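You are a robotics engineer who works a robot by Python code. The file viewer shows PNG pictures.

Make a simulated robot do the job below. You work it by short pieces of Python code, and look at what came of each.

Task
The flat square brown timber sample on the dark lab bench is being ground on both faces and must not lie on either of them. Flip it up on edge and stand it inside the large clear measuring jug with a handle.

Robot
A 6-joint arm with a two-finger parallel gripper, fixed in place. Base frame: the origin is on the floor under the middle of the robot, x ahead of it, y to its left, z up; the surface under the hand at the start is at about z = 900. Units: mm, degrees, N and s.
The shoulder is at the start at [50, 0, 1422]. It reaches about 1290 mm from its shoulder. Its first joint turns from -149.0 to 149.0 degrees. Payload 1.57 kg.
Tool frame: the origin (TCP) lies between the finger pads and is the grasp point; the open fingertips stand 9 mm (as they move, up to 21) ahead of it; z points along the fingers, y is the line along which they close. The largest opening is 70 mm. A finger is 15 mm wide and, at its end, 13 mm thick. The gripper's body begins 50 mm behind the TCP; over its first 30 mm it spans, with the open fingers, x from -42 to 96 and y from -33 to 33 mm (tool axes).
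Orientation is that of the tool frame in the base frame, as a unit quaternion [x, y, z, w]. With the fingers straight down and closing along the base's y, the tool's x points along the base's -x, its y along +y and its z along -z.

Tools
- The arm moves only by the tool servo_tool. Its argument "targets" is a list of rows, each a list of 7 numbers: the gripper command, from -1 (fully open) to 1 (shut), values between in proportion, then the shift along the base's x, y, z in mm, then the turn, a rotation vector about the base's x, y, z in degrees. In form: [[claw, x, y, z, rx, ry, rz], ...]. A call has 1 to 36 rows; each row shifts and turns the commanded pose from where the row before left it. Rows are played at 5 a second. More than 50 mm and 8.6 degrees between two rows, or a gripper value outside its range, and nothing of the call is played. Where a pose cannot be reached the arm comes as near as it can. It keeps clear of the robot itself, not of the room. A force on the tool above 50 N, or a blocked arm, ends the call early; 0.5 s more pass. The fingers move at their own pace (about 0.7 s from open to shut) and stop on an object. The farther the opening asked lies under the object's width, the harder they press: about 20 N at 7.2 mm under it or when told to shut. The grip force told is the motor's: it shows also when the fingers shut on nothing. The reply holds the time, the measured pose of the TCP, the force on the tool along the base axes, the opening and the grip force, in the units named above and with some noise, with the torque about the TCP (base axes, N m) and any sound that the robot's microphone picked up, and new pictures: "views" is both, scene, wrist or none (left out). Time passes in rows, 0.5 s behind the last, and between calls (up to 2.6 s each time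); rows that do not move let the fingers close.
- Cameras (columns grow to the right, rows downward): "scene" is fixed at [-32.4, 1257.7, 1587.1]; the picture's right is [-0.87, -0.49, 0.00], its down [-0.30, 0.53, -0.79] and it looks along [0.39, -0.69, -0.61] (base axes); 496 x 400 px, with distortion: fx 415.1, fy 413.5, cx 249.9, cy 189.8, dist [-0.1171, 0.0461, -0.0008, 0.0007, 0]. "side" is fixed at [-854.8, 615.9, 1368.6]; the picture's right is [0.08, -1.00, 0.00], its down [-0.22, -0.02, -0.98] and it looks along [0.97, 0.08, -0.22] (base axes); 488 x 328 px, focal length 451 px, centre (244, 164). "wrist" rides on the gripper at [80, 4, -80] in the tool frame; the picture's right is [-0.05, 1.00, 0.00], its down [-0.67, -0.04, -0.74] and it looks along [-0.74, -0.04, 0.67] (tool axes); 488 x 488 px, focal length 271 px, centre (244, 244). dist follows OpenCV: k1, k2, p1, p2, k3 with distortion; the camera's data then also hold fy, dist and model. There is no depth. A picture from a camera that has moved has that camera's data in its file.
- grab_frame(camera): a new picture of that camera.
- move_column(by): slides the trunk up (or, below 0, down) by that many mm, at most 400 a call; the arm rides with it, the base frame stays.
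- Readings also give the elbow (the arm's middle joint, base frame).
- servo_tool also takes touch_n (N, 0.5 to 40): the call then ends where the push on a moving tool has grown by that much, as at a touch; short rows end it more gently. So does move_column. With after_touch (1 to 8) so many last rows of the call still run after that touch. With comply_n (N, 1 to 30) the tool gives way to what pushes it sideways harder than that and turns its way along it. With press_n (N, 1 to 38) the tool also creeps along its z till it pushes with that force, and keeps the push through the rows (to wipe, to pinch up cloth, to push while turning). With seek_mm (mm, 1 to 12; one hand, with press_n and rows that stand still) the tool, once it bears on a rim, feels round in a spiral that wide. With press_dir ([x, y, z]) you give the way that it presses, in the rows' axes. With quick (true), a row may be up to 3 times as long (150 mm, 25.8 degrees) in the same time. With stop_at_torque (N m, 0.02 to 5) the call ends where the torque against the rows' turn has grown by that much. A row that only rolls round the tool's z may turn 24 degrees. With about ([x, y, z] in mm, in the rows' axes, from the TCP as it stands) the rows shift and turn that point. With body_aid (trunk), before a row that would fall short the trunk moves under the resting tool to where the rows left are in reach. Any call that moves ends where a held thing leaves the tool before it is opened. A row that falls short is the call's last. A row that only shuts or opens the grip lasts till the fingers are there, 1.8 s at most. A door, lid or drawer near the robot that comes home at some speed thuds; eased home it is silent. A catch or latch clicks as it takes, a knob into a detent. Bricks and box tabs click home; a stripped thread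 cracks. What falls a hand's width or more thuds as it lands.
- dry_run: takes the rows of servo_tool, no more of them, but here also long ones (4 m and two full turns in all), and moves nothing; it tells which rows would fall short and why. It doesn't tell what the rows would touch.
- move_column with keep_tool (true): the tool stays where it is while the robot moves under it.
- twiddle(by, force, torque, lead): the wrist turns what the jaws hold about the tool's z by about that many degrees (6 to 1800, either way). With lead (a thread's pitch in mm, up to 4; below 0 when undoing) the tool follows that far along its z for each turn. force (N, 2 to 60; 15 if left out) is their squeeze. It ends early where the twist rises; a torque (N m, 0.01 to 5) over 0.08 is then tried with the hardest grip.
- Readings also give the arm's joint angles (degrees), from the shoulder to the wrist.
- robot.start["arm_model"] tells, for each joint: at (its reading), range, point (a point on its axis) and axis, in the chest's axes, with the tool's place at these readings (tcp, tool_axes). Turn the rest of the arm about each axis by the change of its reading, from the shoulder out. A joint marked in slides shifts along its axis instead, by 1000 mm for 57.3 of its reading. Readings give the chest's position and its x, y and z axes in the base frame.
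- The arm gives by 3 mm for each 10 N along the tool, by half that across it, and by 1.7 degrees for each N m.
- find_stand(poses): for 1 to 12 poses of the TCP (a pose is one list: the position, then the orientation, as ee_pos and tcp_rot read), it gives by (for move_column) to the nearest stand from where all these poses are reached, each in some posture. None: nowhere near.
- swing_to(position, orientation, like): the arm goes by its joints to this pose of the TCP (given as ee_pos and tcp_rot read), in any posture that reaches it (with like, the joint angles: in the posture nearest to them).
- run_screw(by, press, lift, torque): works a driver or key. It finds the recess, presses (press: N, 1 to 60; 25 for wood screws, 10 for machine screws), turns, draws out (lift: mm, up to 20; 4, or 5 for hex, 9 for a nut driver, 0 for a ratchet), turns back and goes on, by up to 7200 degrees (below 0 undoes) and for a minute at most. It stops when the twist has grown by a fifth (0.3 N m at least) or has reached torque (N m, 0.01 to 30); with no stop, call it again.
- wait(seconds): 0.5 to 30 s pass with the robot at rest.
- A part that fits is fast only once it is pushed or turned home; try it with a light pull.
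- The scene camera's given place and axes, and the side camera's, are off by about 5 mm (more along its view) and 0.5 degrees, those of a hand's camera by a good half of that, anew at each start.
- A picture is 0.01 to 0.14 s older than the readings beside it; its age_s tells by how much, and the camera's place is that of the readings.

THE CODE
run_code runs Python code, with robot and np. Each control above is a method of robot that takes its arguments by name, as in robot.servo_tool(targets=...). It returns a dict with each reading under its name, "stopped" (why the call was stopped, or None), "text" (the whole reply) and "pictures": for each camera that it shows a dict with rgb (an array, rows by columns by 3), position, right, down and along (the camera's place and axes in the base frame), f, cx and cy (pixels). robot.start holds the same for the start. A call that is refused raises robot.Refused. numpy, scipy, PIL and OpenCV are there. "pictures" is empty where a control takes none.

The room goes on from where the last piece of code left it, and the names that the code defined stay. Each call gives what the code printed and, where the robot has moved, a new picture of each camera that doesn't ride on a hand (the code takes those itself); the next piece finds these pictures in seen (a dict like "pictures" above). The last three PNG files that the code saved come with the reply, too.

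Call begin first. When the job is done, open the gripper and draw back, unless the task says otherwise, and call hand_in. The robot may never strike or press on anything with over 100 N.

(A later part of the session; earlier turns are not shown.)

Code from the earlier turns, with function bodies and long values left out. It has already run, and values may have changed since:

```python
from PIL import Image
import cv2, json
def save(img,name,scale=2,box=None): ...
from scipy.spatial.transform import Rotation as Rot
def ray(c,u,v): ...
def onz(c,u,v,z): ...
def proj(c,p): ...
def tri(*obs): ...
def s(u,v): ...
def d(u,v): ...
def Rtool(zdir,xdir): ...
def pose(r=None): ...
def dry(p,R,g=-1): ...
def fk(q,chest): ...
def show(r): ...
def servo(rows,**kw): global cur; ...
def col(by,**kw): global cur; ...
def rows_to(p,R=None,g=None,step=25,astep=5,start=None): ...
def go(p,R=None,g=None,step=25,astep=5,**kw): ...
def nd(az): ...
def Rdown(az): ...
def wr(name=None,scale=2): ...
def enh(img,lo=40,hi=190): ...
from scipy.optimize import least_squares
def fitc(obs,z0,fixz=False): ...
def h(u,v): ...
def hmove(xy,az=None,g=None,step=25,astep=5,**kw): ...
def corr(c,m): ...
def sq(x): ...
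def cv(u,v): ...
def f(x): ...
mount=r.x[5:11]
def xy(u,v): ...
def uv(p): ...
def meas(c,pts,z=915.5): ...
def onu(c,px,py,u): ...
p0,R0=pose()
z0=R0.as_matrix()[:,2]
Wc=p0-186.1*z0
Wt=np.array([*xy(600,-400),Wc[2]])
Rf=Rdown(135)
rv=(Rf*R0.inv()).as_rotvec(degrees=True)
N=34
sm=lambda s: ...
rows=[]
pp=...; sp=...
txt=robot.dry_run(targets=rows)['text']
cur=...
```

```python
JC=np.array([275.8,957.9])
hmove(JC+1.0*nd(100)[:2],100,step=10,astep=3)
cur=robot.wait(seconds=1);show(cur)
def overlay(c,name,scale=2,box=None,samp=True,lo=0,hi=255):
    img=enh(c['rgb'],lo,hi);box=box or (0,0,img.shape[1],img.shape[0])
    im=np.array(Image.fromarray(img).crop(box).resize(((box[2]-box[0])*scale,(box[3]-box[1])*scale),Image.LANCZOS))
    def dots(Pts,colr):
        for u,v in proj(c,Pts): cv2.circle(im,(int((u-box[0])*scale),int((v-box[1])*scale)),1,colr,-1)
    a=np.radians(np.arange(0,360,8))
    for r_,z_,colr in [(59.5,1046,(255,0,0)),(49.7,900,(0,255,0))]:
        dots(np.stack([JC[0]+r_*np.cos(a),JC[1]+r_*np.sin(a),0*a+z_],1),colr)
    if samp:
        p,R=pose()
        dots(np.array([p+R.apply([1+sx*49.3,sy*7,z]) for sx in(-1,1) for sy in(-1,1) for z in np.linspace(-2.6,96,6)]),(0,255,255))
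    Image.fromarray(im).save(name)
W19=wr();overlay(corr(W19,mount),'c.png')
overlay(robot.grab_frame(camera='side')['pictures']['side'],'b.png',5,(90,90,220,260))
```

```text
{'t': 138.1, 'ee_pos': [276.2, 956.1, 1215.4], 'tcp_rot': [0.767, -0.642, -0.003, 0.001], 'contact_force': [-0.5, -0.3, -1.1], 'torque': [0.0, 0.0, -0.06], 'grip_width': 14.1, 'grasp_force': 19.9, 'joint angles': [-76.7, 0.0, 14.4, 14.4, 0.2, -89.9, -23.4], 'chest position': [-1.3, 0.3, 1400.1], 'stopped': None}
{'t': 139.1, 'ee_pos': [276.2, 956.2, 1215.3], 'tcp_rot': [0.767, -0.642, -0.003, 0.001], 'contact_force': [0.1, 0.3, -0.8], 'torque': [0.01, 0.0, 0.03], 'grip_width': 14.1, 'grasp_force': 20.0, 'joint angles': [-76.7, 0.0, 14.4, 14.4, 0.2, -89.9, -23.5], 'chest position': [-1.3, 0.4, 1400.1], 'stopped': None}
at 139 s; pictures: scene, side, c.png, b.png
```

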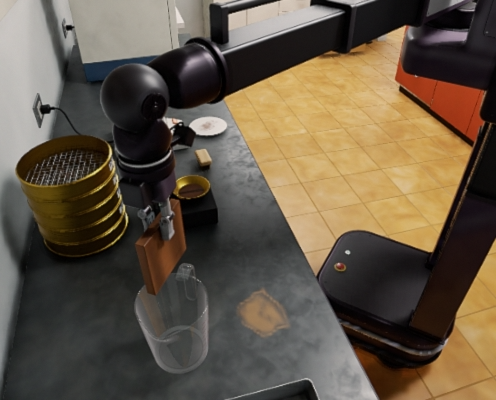

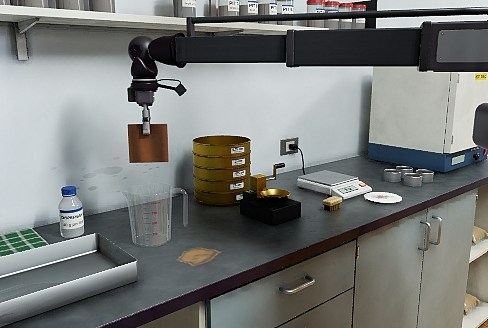

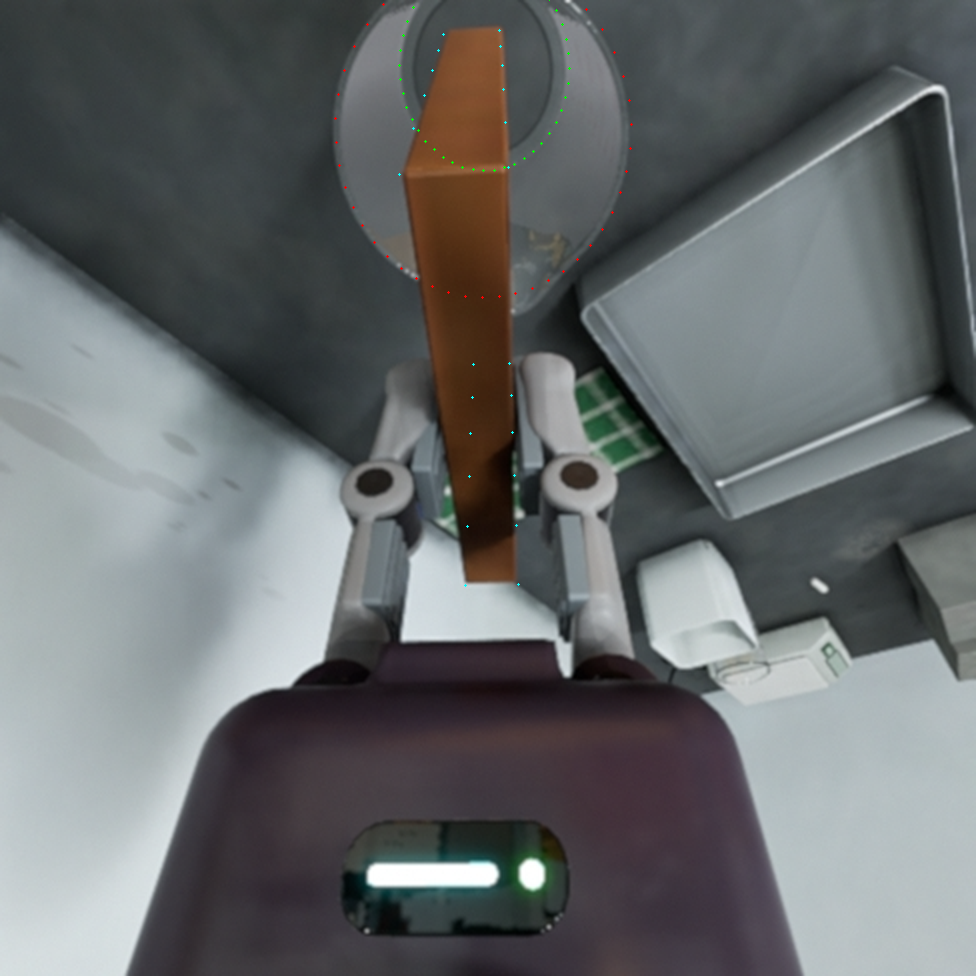

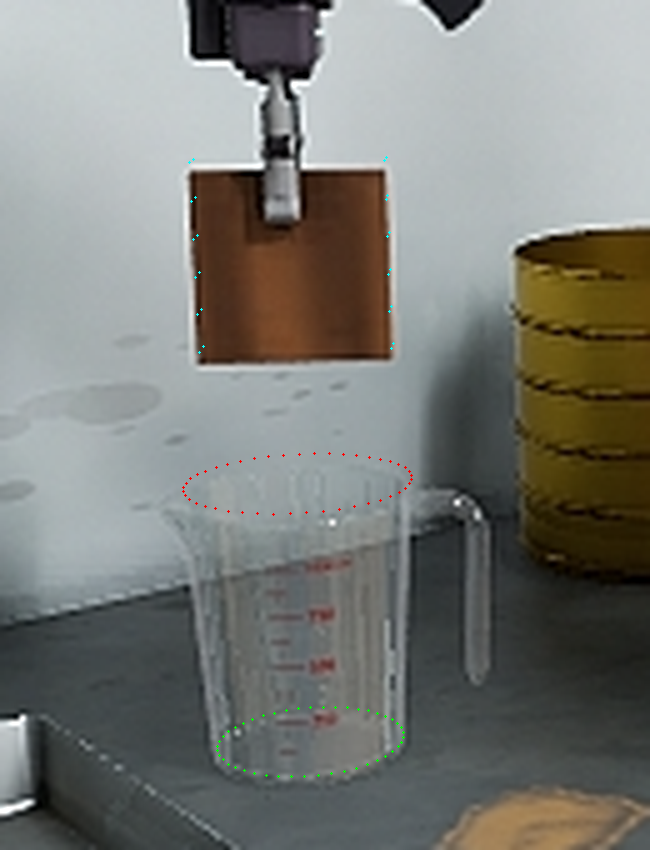

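```python
def sb():
    p,R=pose();b=p+R.apply([1,0,96]);print('sample bottom',b,'off',b[:2]-JC,'tool z',R.as_matrix()[:,2]*57.3);return b
col(-60)
b=sb()
p,R=pose()
hmove(p[:2]+JC-b[:2],None,step=2)
cur=robot.wait(seconds=0.5);b=sb()
col(-45,touch_n=2)
cur=robot.wait(seconds=1);print(cur['mean force']);b=sb()
W20=wr();overlay(corr(W20,mount),'c.png')
save(robot.grab_frame(camera='side')['pictures']['side']['rgb'],'b.png',7,(100,130,210,260))
save(robot.grab_frame(camera='scene')['pictures']['scene']['rgb'],'a.png',5,(110,200,250,390))
```

```text
{'t': 140.4, 'ee_pos': [274.6, 956.3, 1154.3], 'tcp_rot': [0.767, -0.642, -0.003, 0.001], 'contact_force': [0.6, 0.5, -0.7], 'torque': [-0.03, 0.01, -0.01], 'grip_width': 14.1, 'grasp_force': 19.9, 'joint angles': [-76.7, 0.0, 14.4, 14.4, 0.2, -89.9, -23.4], 'chest position': [0.1, -0.6, 1340.7], 'stopped': None}
sample bottom [ 274.21  955.54 1058.3 ] off [-1.59 -2.36] tool z [ -0.34   0.13 -57.3 ]
{'t': 141.3, 'ee_pos': [276.7, 959.3, 1155.1], 'tcp_rot': [0.764, -0.646, -0.003, 0.0], 'contact_force': [0.3, -0.2, -0.9], 'torque': [0.0, 0.01, 0.0], 'grip_width': 14.1, 'grasp_force': 19.9, 'joint angles': [-76.6, 0.0, 14.5, 14.5, 0.2, -89.9, -23.0], 'chest position': [0.1, -0.4, 1341.0], 'stopped': None}
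sample bottom [ 276.35  958.42 1059.  ] off [0.55 0.52] tool z [ -0.25   0.06 -57.3 ]
{'t': 145.2, 'ee_pos': [276.5, 958.3, 1110.4], 'tcp_rot': [0.764, -0.646, -0.002, 0.001], 'contact_force': [0.3, 0.2, -1.2], 'torque': [-0.02, 0.03, -0.02], 'grip_width': 14.1, 'grasp_force': 19.7, 'joint angles': [-76.6, 0.0, 14.4, 14.4, 0.2, -89.9, -23.0], 'chest position': [-0.3, 0.5, 1295.6], 'stopped': None}
[0.25, 0.16, -0.85]
sample bottom [ 276.15  957.42 1014.5 ] off [ 0.35 -0.48] tool z [ -0.25   0.06 -57.3 ]
at 146 s; pictures: scene, side, c.png, b.png, a.png
```

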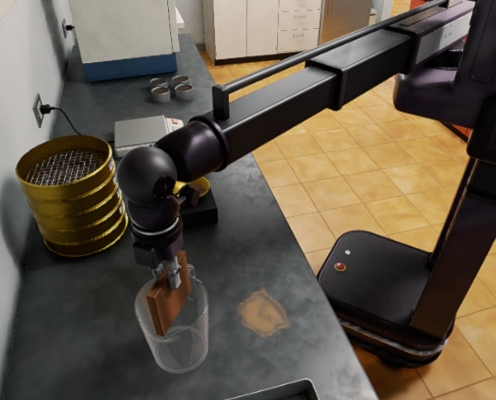

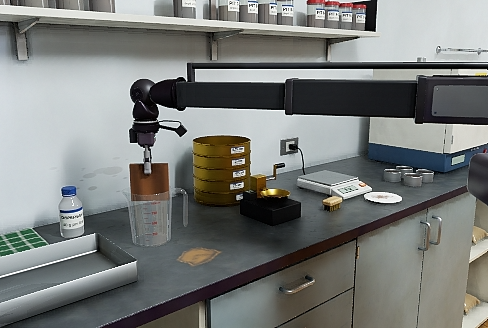

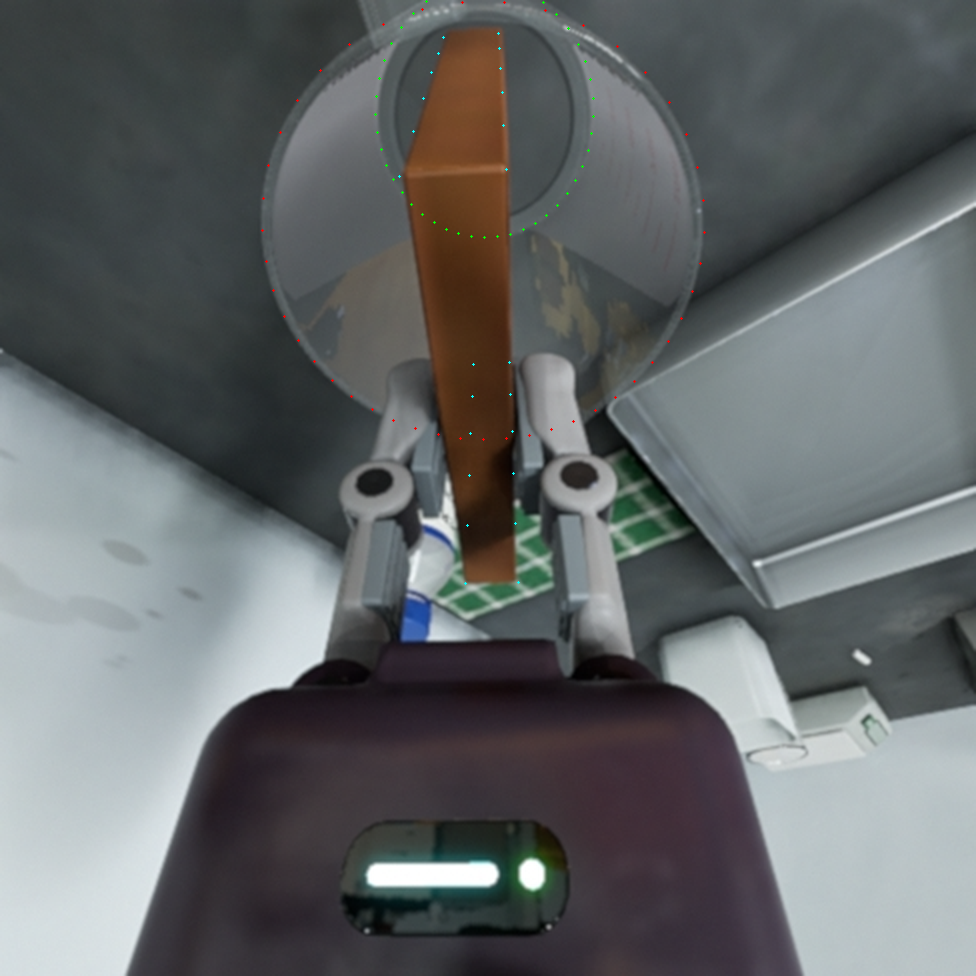

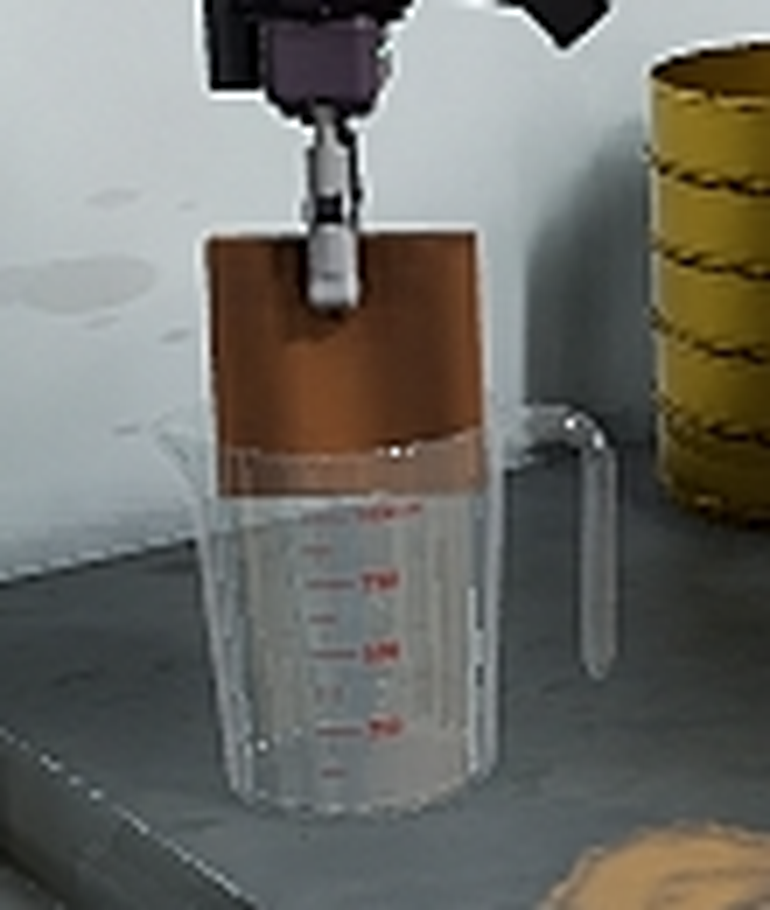

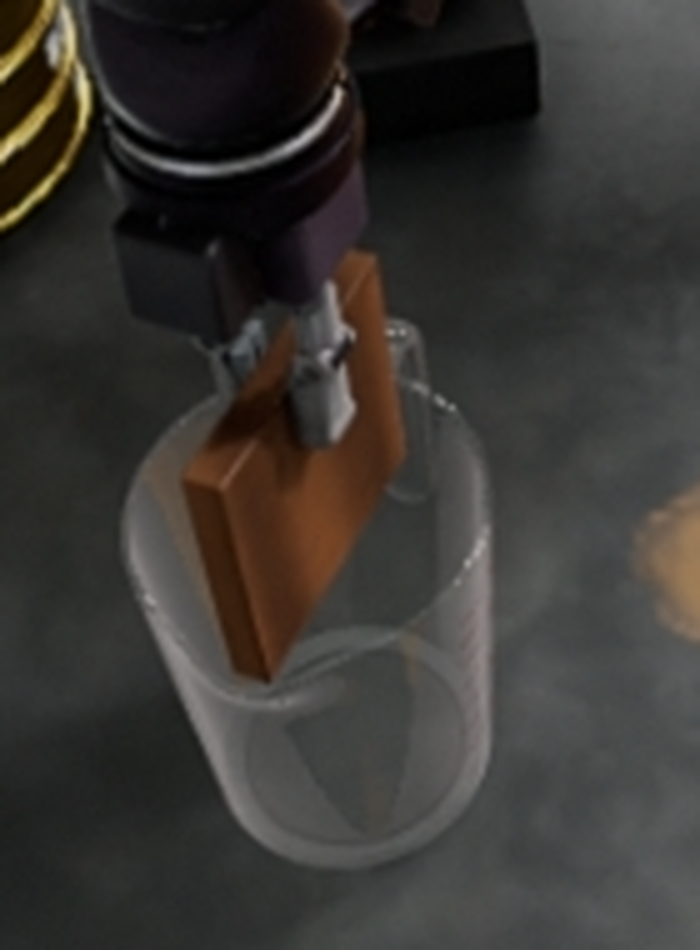

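```python
def stepdown(dz):
    global cur
    r=robot.move_column(by=-float(dz),touch_n=2)
    st=r['stopped']
    cur=robot.wait(seconds=0.8)
    p,R=pose();b=p+R.apply([1,0,96])
    print('bottom z %.1f'%b[2],'off',b[:2]-JC,'F',cur['mean force'],'T',cur['torque'],'w',cur['grip_width'],'chest',cur['chest position'][2],st)
    F=np.array(cur['mean force'])
    return bool(st) or F[2]>-0.2 or np.linalg.norm(F[:2])>1.0
for dz in [25,15,10,6,5,5,4,4,3,3,3,3,3,3,3,2,2,2,2,2]:
    if stepdown(dz): break
W21=wr();overlay(corr(W21,mount),'c.png')
save(robot.grab_frame(camera='side')['pictures']['side']['rgb'],'b.png',7,(100,130,210,260))
```

```text
bottom z 989.6 off [ 0.55 -0.08] F [-0.19, 0.14, -1.02] T [-0.01, 0.0, 0.0] w 14.1 chest 1271.8 None
bottom z 974.8 off [-0.75 -0.08] F [0.09, -0.21, -0.8] T [0.0, -0.02, -0.03] w 14.1 chest 1255.5 None
bottom z 963.5 off [0.73 0.39] F [-0.08, 0.06, -1.06] T [-0.01, 0.0, -0.01] w 14.1 chest 1246.3 None
bottom z 958.3 off [ 0.4  -1.96] F [-0.16, 0.36, -1.21] T [0.06, 0.0, 0.0] w 14.1 chest 1240.9 None
bottom z 953.9 off [-0.15 -0.78] F [-0.06, -0.09, -0.96] T [-0.02, -0.01, 0.02] w 14.1 chest 1235.7 None
bottom z 949.7 off [1.1  1.24] F [-0.21, 0.1, -2.53] T [0.0, 0.02, -0.01] w 14.1 chest 1232.3 the force on the tool changed by as much as was asked; the commanded pose is now the measured one
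at 159 s; pictures: scene, side, c.png, b.png
```

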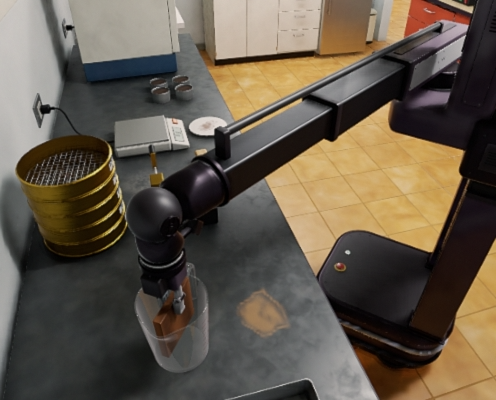

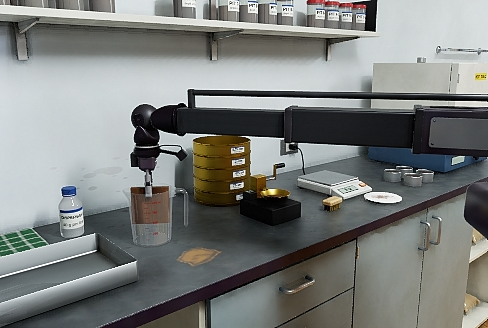

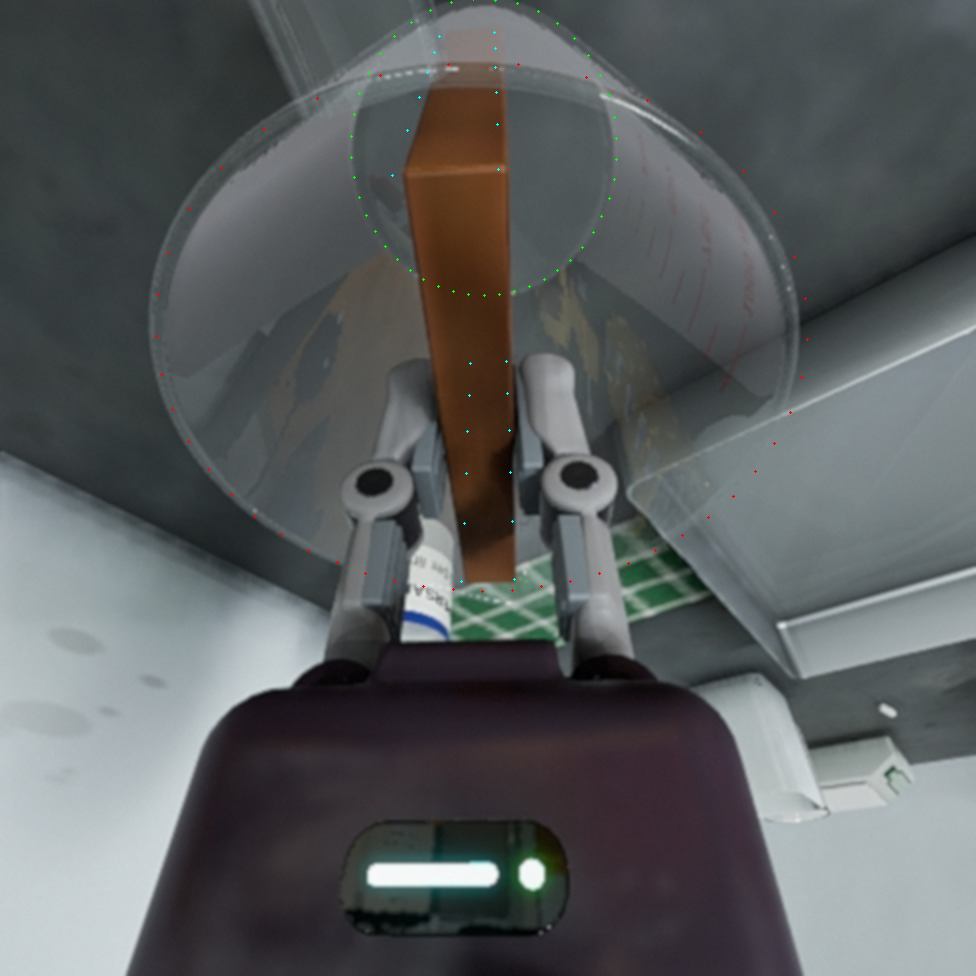

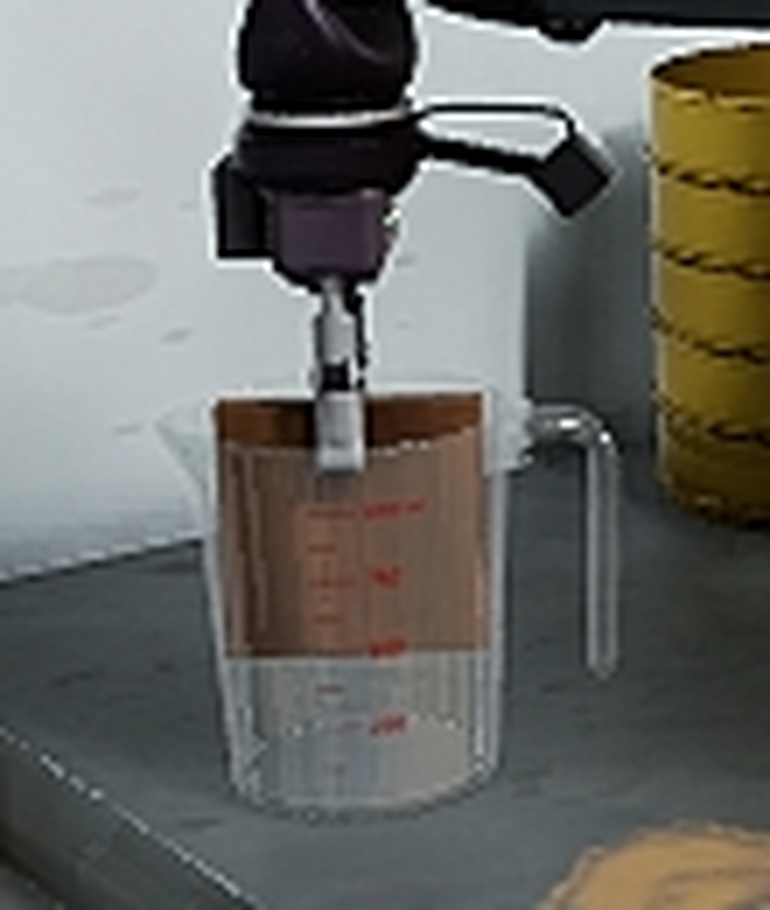

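```python
def small(dz):
    global cur
    r=robot.move_column(by=float(dz))
    cur=robot.wait(seconds=1.0)
    p,R=pose();b=p+R.apply([1,0,96])
    print('bottom z %.1f'%b[2],'off',b[:2]-JC,'F',cur['mean force'],'T',cur['torque'],'w',cur['grip_width'],'chest',cur['chest position'][2],r['stopped'],[l for l in (r['text']+'\n'+cur['text']).split('\n') if 'sound' in l.lower()])
    return np.array(cur['mean force'])
cur=robot.wait(seconds=1.0);print(cur['mean force'],cur['ee_pos'])
for i in range(6):
    F=small(-1.0)
    if F[2]>0: break
W22=wr();overlay(corr(W22,mount),'c.png')
save(robot.grab_frame(camera='side')['pictures']['side']['rgb'],'b.png',7,(100,130,210,260))
```

```text
[0.03, 0.17, -2.55] [277.3, 959.9, 1045.7]
bottom z 949.9 off [0.35 0.53] F [0.15, 0.43, 1.37] T [0.1, 0.02, -0.01] w 14.1 chest 1232.1 None []
at 162 s; pictures: scene, side, c.png, b.png
```

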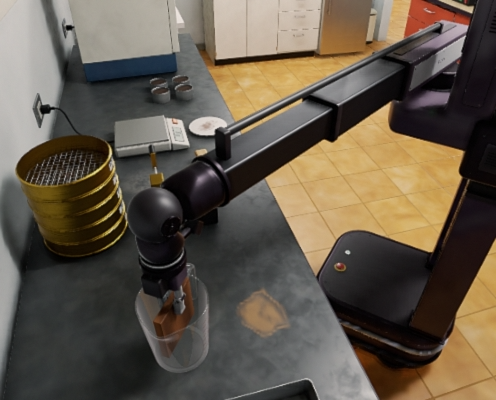

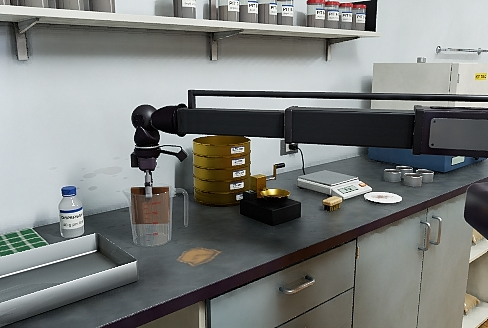

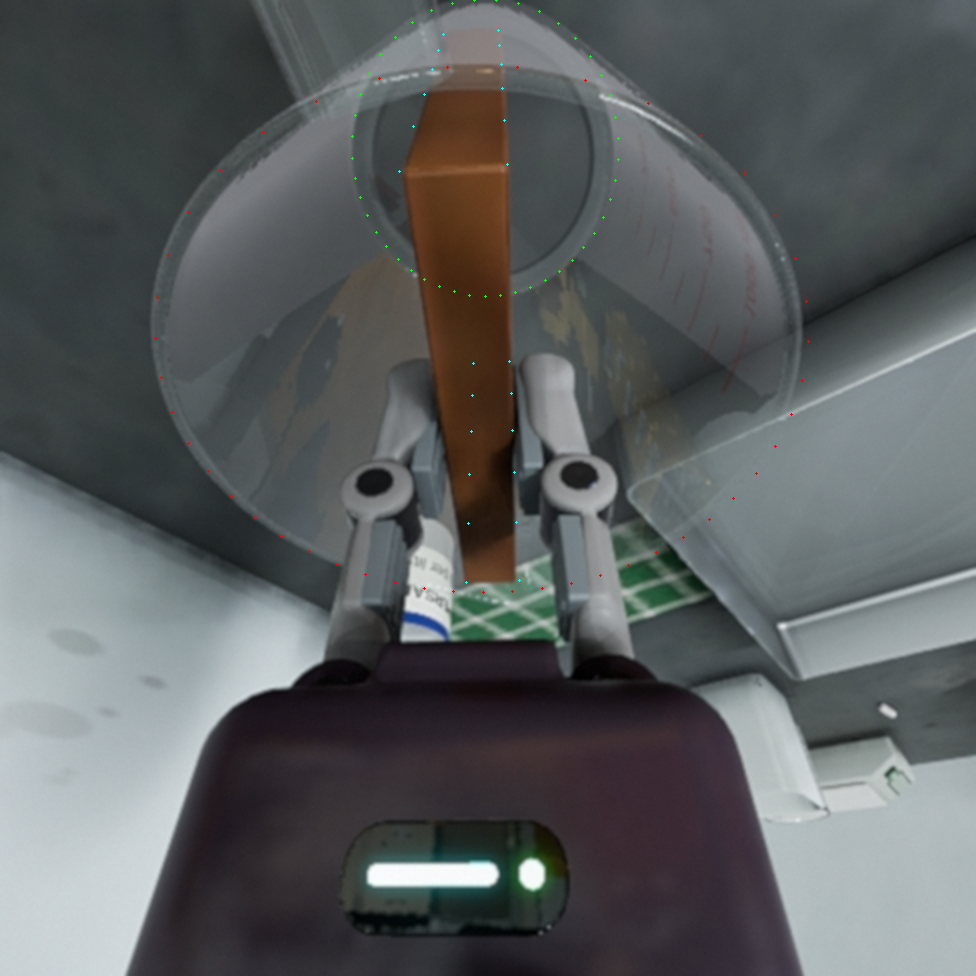

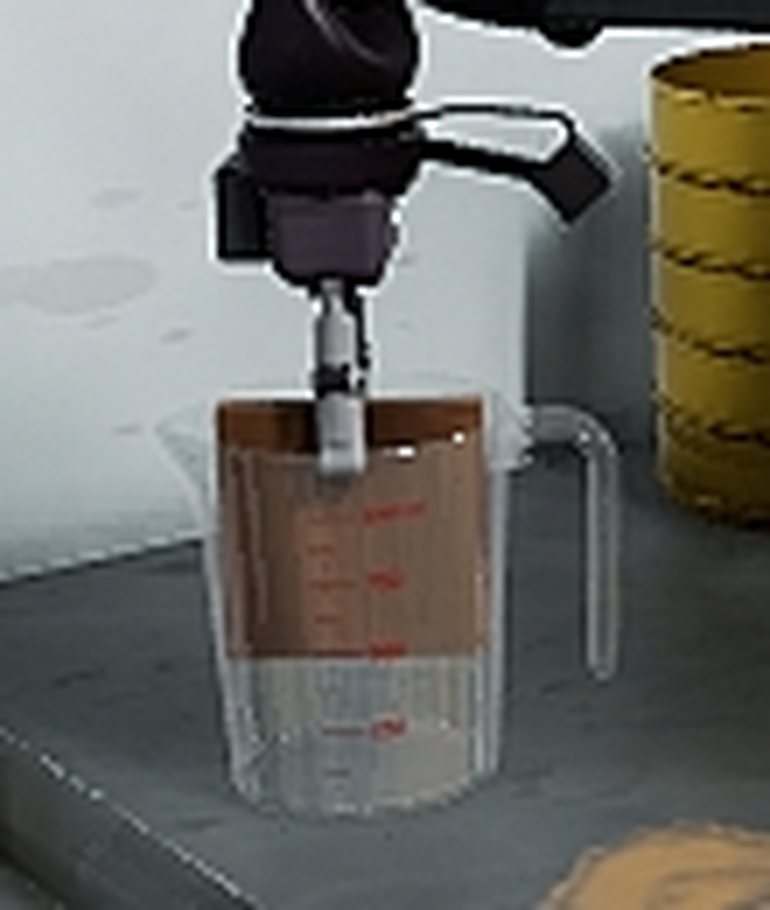

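```python
save(enh(W22['rgb'],30,170),'a.png',4,(60,0,420,310))
cc=corr(W22,mount)
p,R=pose()
def tl(P): return R.inv().apply(np.array(P)-p)
zt=p[2]+2.6
for q in [(405,172),(507,166),(466,582),(516,582)]: print('top',tl(onz(cc,q[0]/2,q[1]/2,zt)))
for q in [(448,31),(502,28)]: print('bot',tl(onz(cc,q[0]/2,q[1]/2,zt-98.6)))
def circ(pts,z):
    Q=np.array([tl(onz(cc,u/2,v/2,z))[:2] for u,v in pts])
    r=least_squares(lambda x:np.linalg.norm(Q-x[:2],axis=1)-x[2],[0,0,50]);return r.x,np.std(r.fun)
print('rim',circ([(152,325),(170,410),(230,495),(300,548),(180,225),(260,135),(380,75),(490,65),(600,90),(700,150),(775,230),(803,330),(792,405)],1046))
print('ring',circ([(372,150),(380,205),(410,247),(520,273),(570,228),(595,150),(585,105),(383,105)],900.5))
```

```text
top [50.32 -6.23 -2.91]
top [50.26  6.96 -2.88]
top [-48.59  -7.07  -2.33]
top [-49.36   6.17  -2.3 ]
bot [50.93 -5.74 95.69]
bot [50.72  7.79 95.72]
rim (array([ 0.99, -0.02, 59.21]), np.float64(0.3008078525755489))
ring (array([ 2.08, -0.56, 41.52]), np.float64(0.5481262609226536))
at 162 s; pictures: a.png
```

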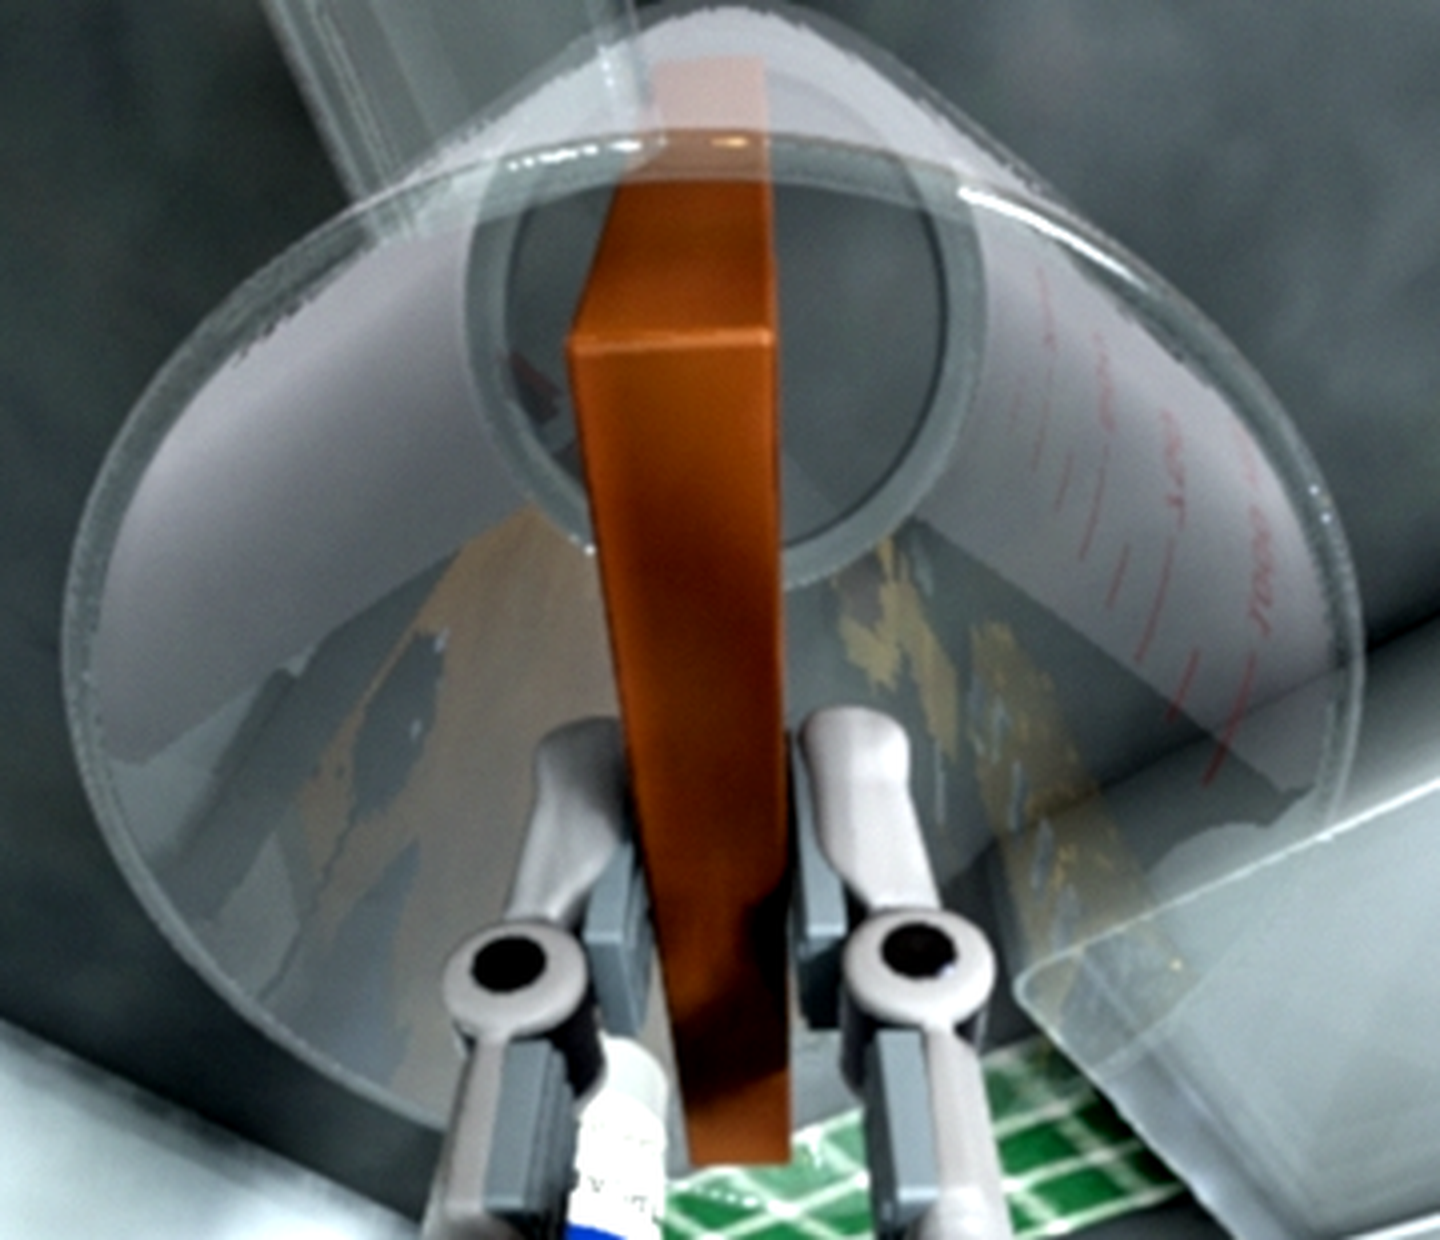

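```python
servo([[g,0,0,0,0,0,0] for g in (0.8,0.7,0.62,0.55,0.48,0.4,0.3,0.2,0.1,0.1)])
G=0.1
cur=robot.wait(seconds=2);print(cur['text'])
W23=wr('c.png')
save(robot.grab_frame(camera='side')['pictures']['side']['rgb'],'b.png',7,(100,130,210,260))
```

```text
{'t': 164.0, 'ee_pos': [276.3, 959.1, 1045.9], 'tcp_rot': [0.764, -0.646, -0.002, -0.001], 'contact_force': [-0.1, -0.1, -0.2], 'torque': [0.0, 0.03, 0.01], 'grip_width': 31.4, 'grasp_force': 0.1, 'joint angles': [-76.7, 0.0, 14.5, 14.5, 0.1, -89.8, -22.9], 'chest position': [0.1, -0.7, 1232.1], 'stopped': None}
t: 166.0
ee_pos: [276.3, 959.1, 1045.9]
tcp_rot: [0.764, -0.646, -0.002, -0.001]
contact_force: [0.2, 0.2, -0.1]
mean force: [0.03, -0.13, -0.07]
torque: [-0.01, 0.0, 0.03]
grip_width: 31.4
grasp_force: 0.1
joint angles: [-76.7, 0.0, 14.5, 14.5, 0.1, -89.8, -22.9]
elbow: [253.0, 861.7, 1232.1]
trunk travel left (down, up): [-726.0, 244.0]
chest position: [0.1, -0.7, 1232.1]
chest axes: [[1.0, 0.0, 0.0002], [0.0, 1.0, -0.0001], [-0.0002, 0.0001, 1.0]]
at 166 s; pictures: scene, side, c.png, b.png
```

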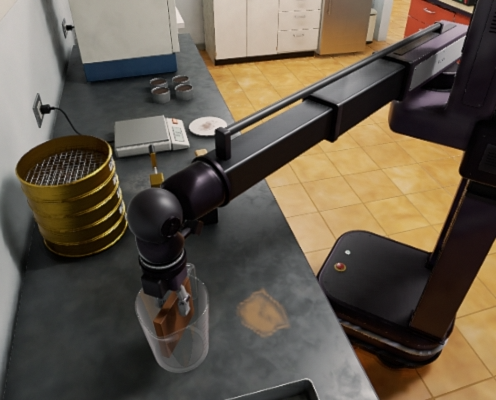

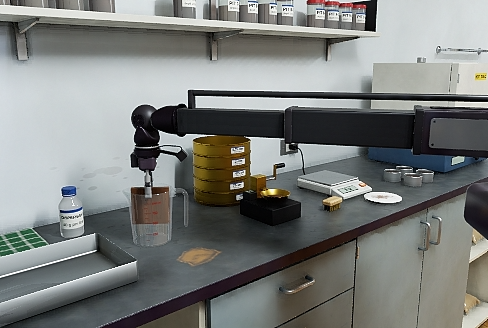

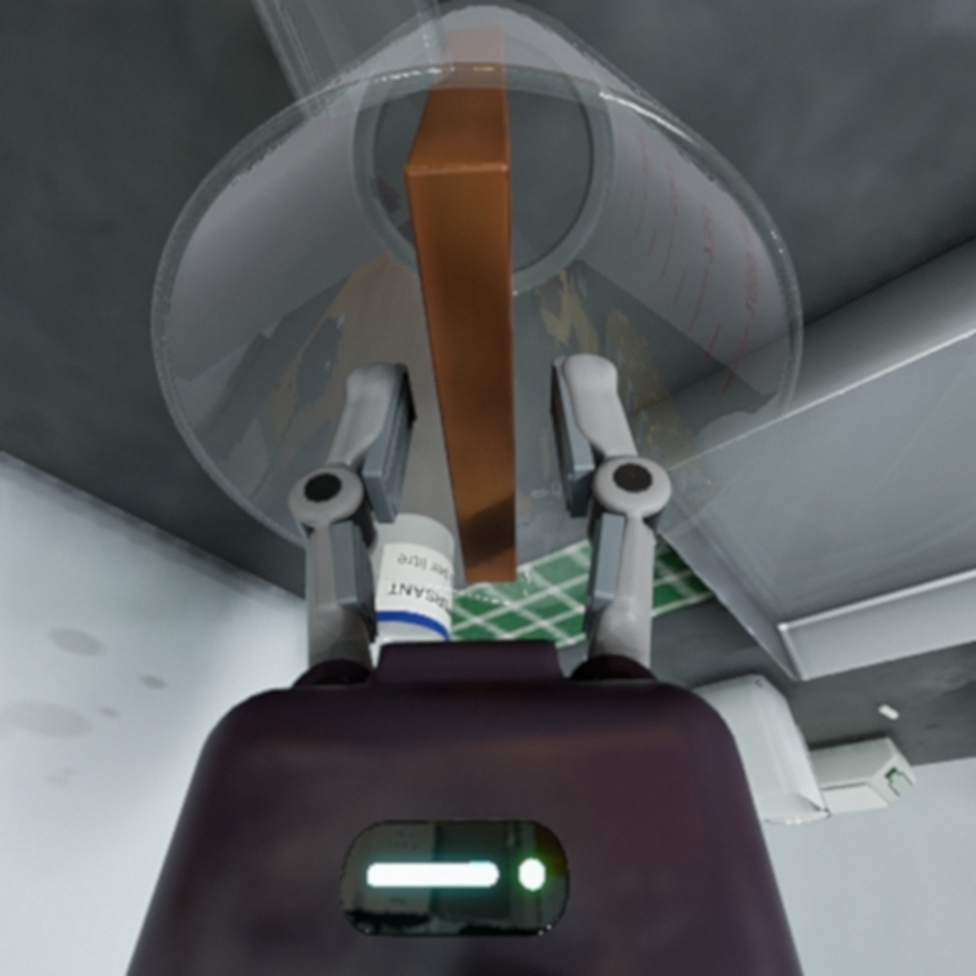

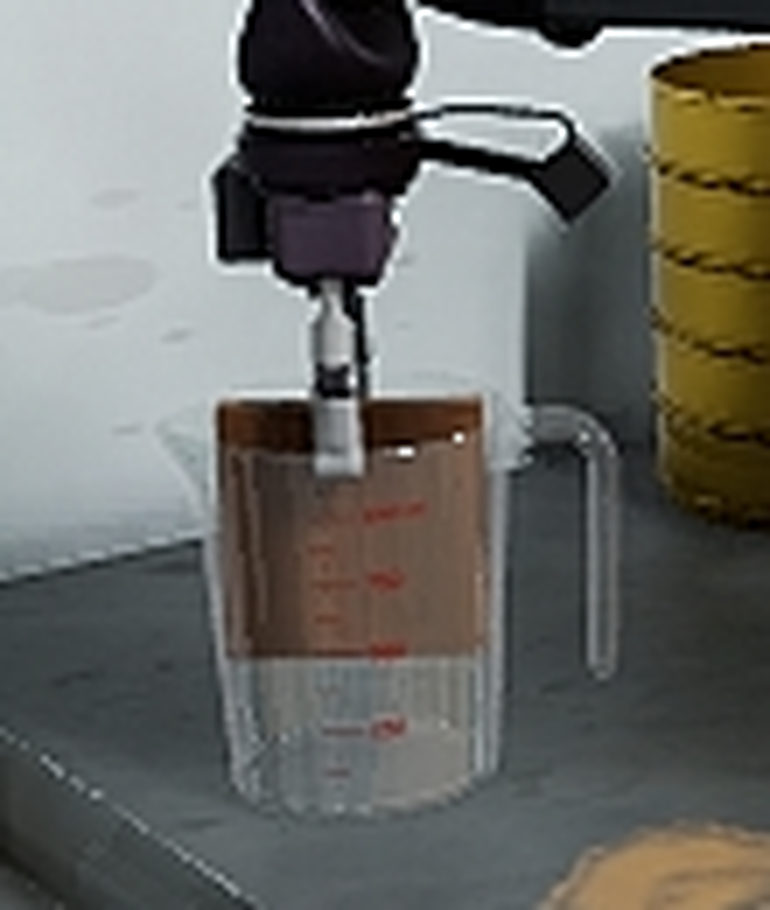

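```python
col(40);col(140)
G=-1
servo([[G,0,0,0,0,0,0]]*3)
hmove(JC-70*nd(100)[:2],100,step=15)
cur=robot.wait(seconds=1)
A1=wr()
cur=robot.wait(seconds=20);print(cur['text'])
A2=wr('a.png')
print('change',np.abs(A1['rgb'][40:200,170:330].astype(float)-A2['rgb'][40:200,170:330]).mean())
hmove([120,720],135,step=20)
cur=robot.wait(seconds=1)
A3=wr('c.png')
save(robot.grab_frame(camera='side')['pictures']['side']['rgb'],'b.png',7,(100,150,210,260))
```

```text
{'t': 167.1, 'ee_pos': [275.5, 958.9, 1084.9], 'tcp_rot': [0.764, -0.646, -0.002, -0.001], 'contact_force': [-0.2, -1.6, -0.3], 'torque': [0.02, -0.01, -0.02], 'grip_width': 31.4, 'grasp_force': 0.0, 'joint angles': [-76.7, 0.0, 14.4, 14.4, 0.1, -89.8, -23.0], 'chest position': [-0.0, -0.8, 1270.1], 'stopped': None}
{'t': 169.3, 'ee_pos': [276.5, 958.4, 1224.5], 'tcp_rot': [0.764, -0.646, -0.002, -0.001], 'contact_force': [-0.8, 0.2, 0.2], 'torque': [0.0, -0.01, -0.01], 'grip_width': 31.4, 'grasp_force': 0.1, 'joint angles': [-76.7, 0.0, 14.4, 14.4, 0.1, -89.8, -23.0], 'chest position': [-0.6, -0.5, 1410.1], 'stopped': None}
{'t': 170.5, 'ee_pos': [276.1, 958.2, 1224.9], 'tcp_rot': [0.764, -0.646, -0.002, -0.001], 'contact_force': [0.1, -0.1, -0.4], 'torque': [0.0, -0.03, -0.01], 'grip_width': 70.0, 'grasp_force': 0.1, 'joint angles': [-76.7, 0.0, 14.4, 14.4, 0.1, -89.8, -22.9], 'chest position': [-0.6, -0.6, 1410.3], 'stopped': None}
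{'t': 172.0, 'ee_pos': [288.7, 889.9, 1225.9], 'tcp_rot': [0.767, -0.641, -0.001, -0.001], 'contact_force': [0.2, 0.5, 0.0], 'torque': [0.03, 0.03, 0.02], 'grip_width': 70.0, 'grasp_force': 0.0, 'joint angles': [-75.0, 0.0, 12.6, 12.6, 0.1, -89.7, -25.2], 'chest position': [-0.6, -0.7, 1410.3], 'stopped': None}
t: 193.0
ee_pos: [288.7, 890.1, 1225.9]
tcp_rot: [0.767, -0.642, -0.002, -0.001]
contact_force: [-0.7, 0.5, 0.2]
mean force: [-0.03, 0.02, 0.06]
torque: [0.01, 0.02, 0.04]
grip_width: 70.0
grasp_force: 0.2
joint angles: [-75.0, 0.0, 12.6, 12.6, 0.1, -89.8, -25.2]
elbow: [263.3, 794.6, 1412.6]
trunk travel left (down, up): [-906.0, 64.0]
chest position: [-0.6, -0.7, 1410.3]
chest axes: [[1.0, 0.0, 0.0002], [0.0, 1.0, -0.0001], [-0.0002, 0.0001, 1.0]]
change 6.4644140625
{'t': 195.8, 'ee_pos': [119.2, 718.5, 1224.3], 'tcp_rot': [0.923, -0.385, -0.003, -0.001], 'contact_force': [-0.5, -0.7, 0.4], 'torque': [0.0, -0.01, -0.02], 'grip_width': 70.0, 'grasp_force': 0.0, 'joint angles': [-84.4, 0.0, 6.9, 6.9, 0.2, -89.8, -50.4], 'chest position': [-0.6, -0.8, 1410.4], 'stopped': None}
at 197 s; pictures: scene, side, a.png, c.png, b.png
```

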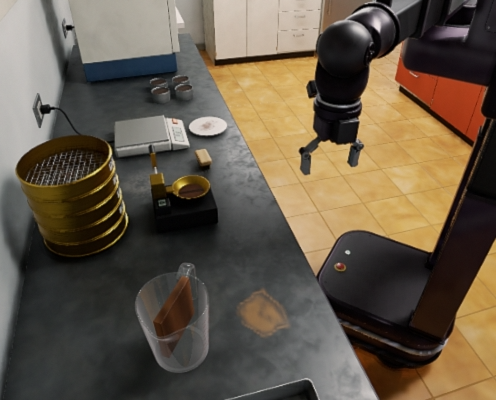

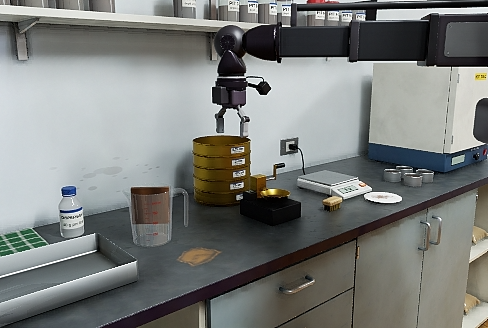

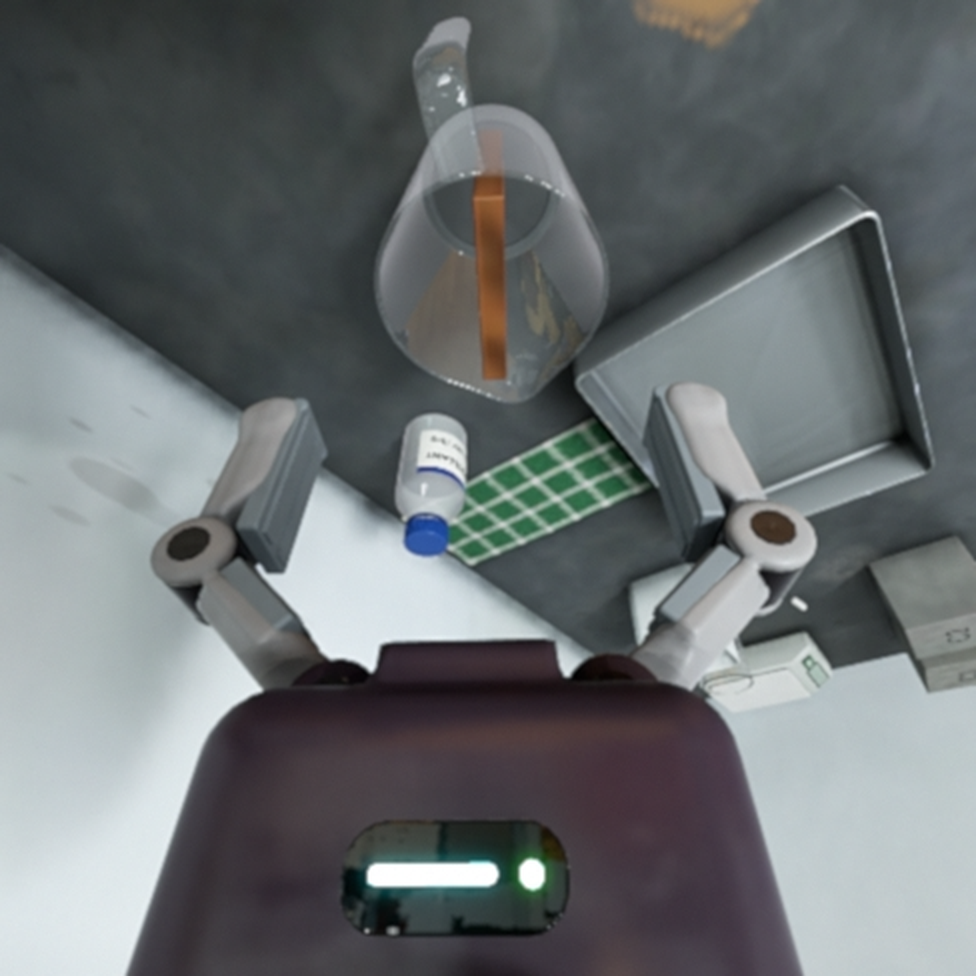

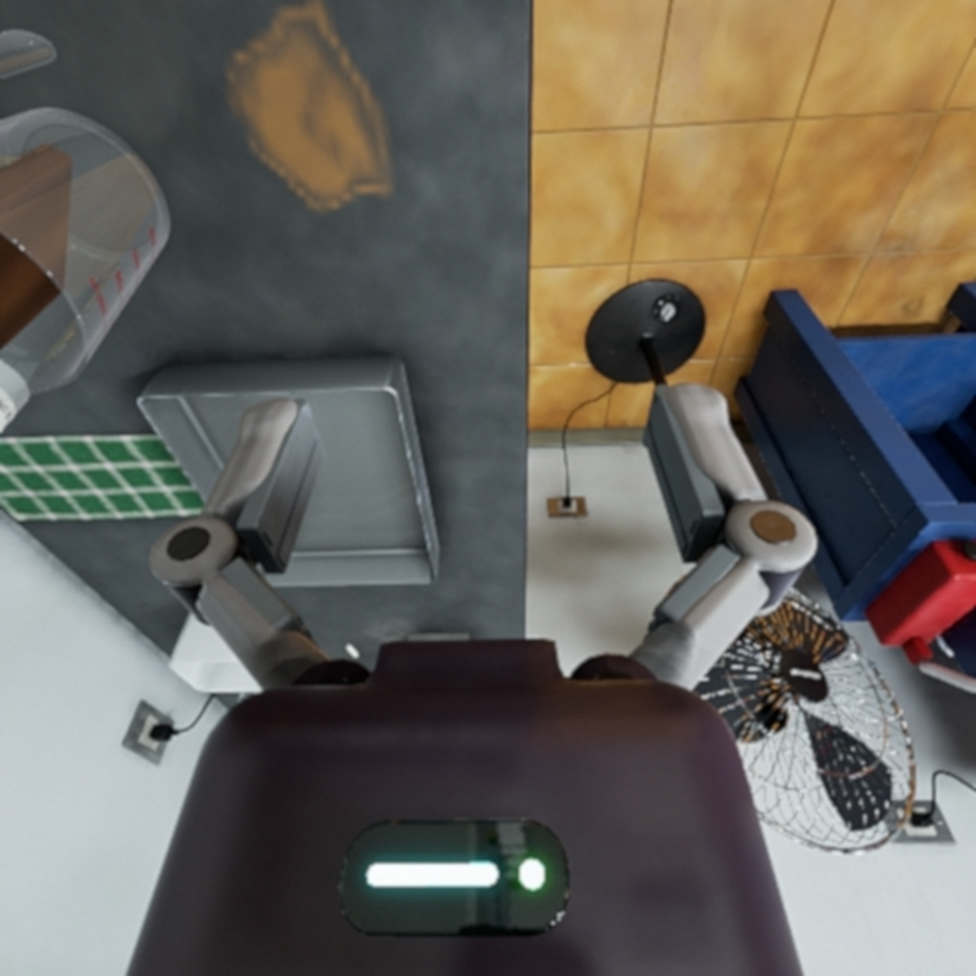

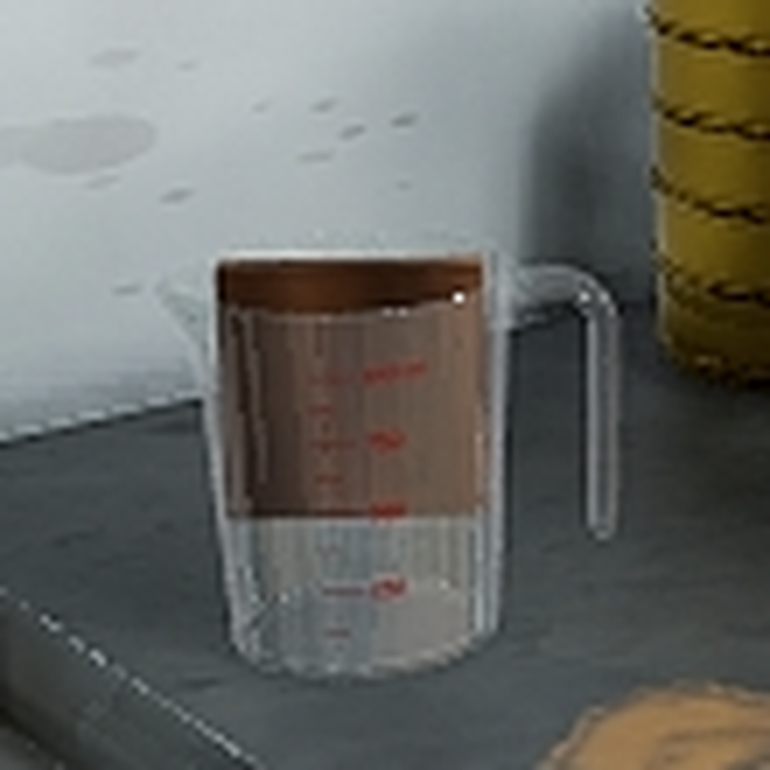

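Request:
hand_in()

```text
Handed in.
```

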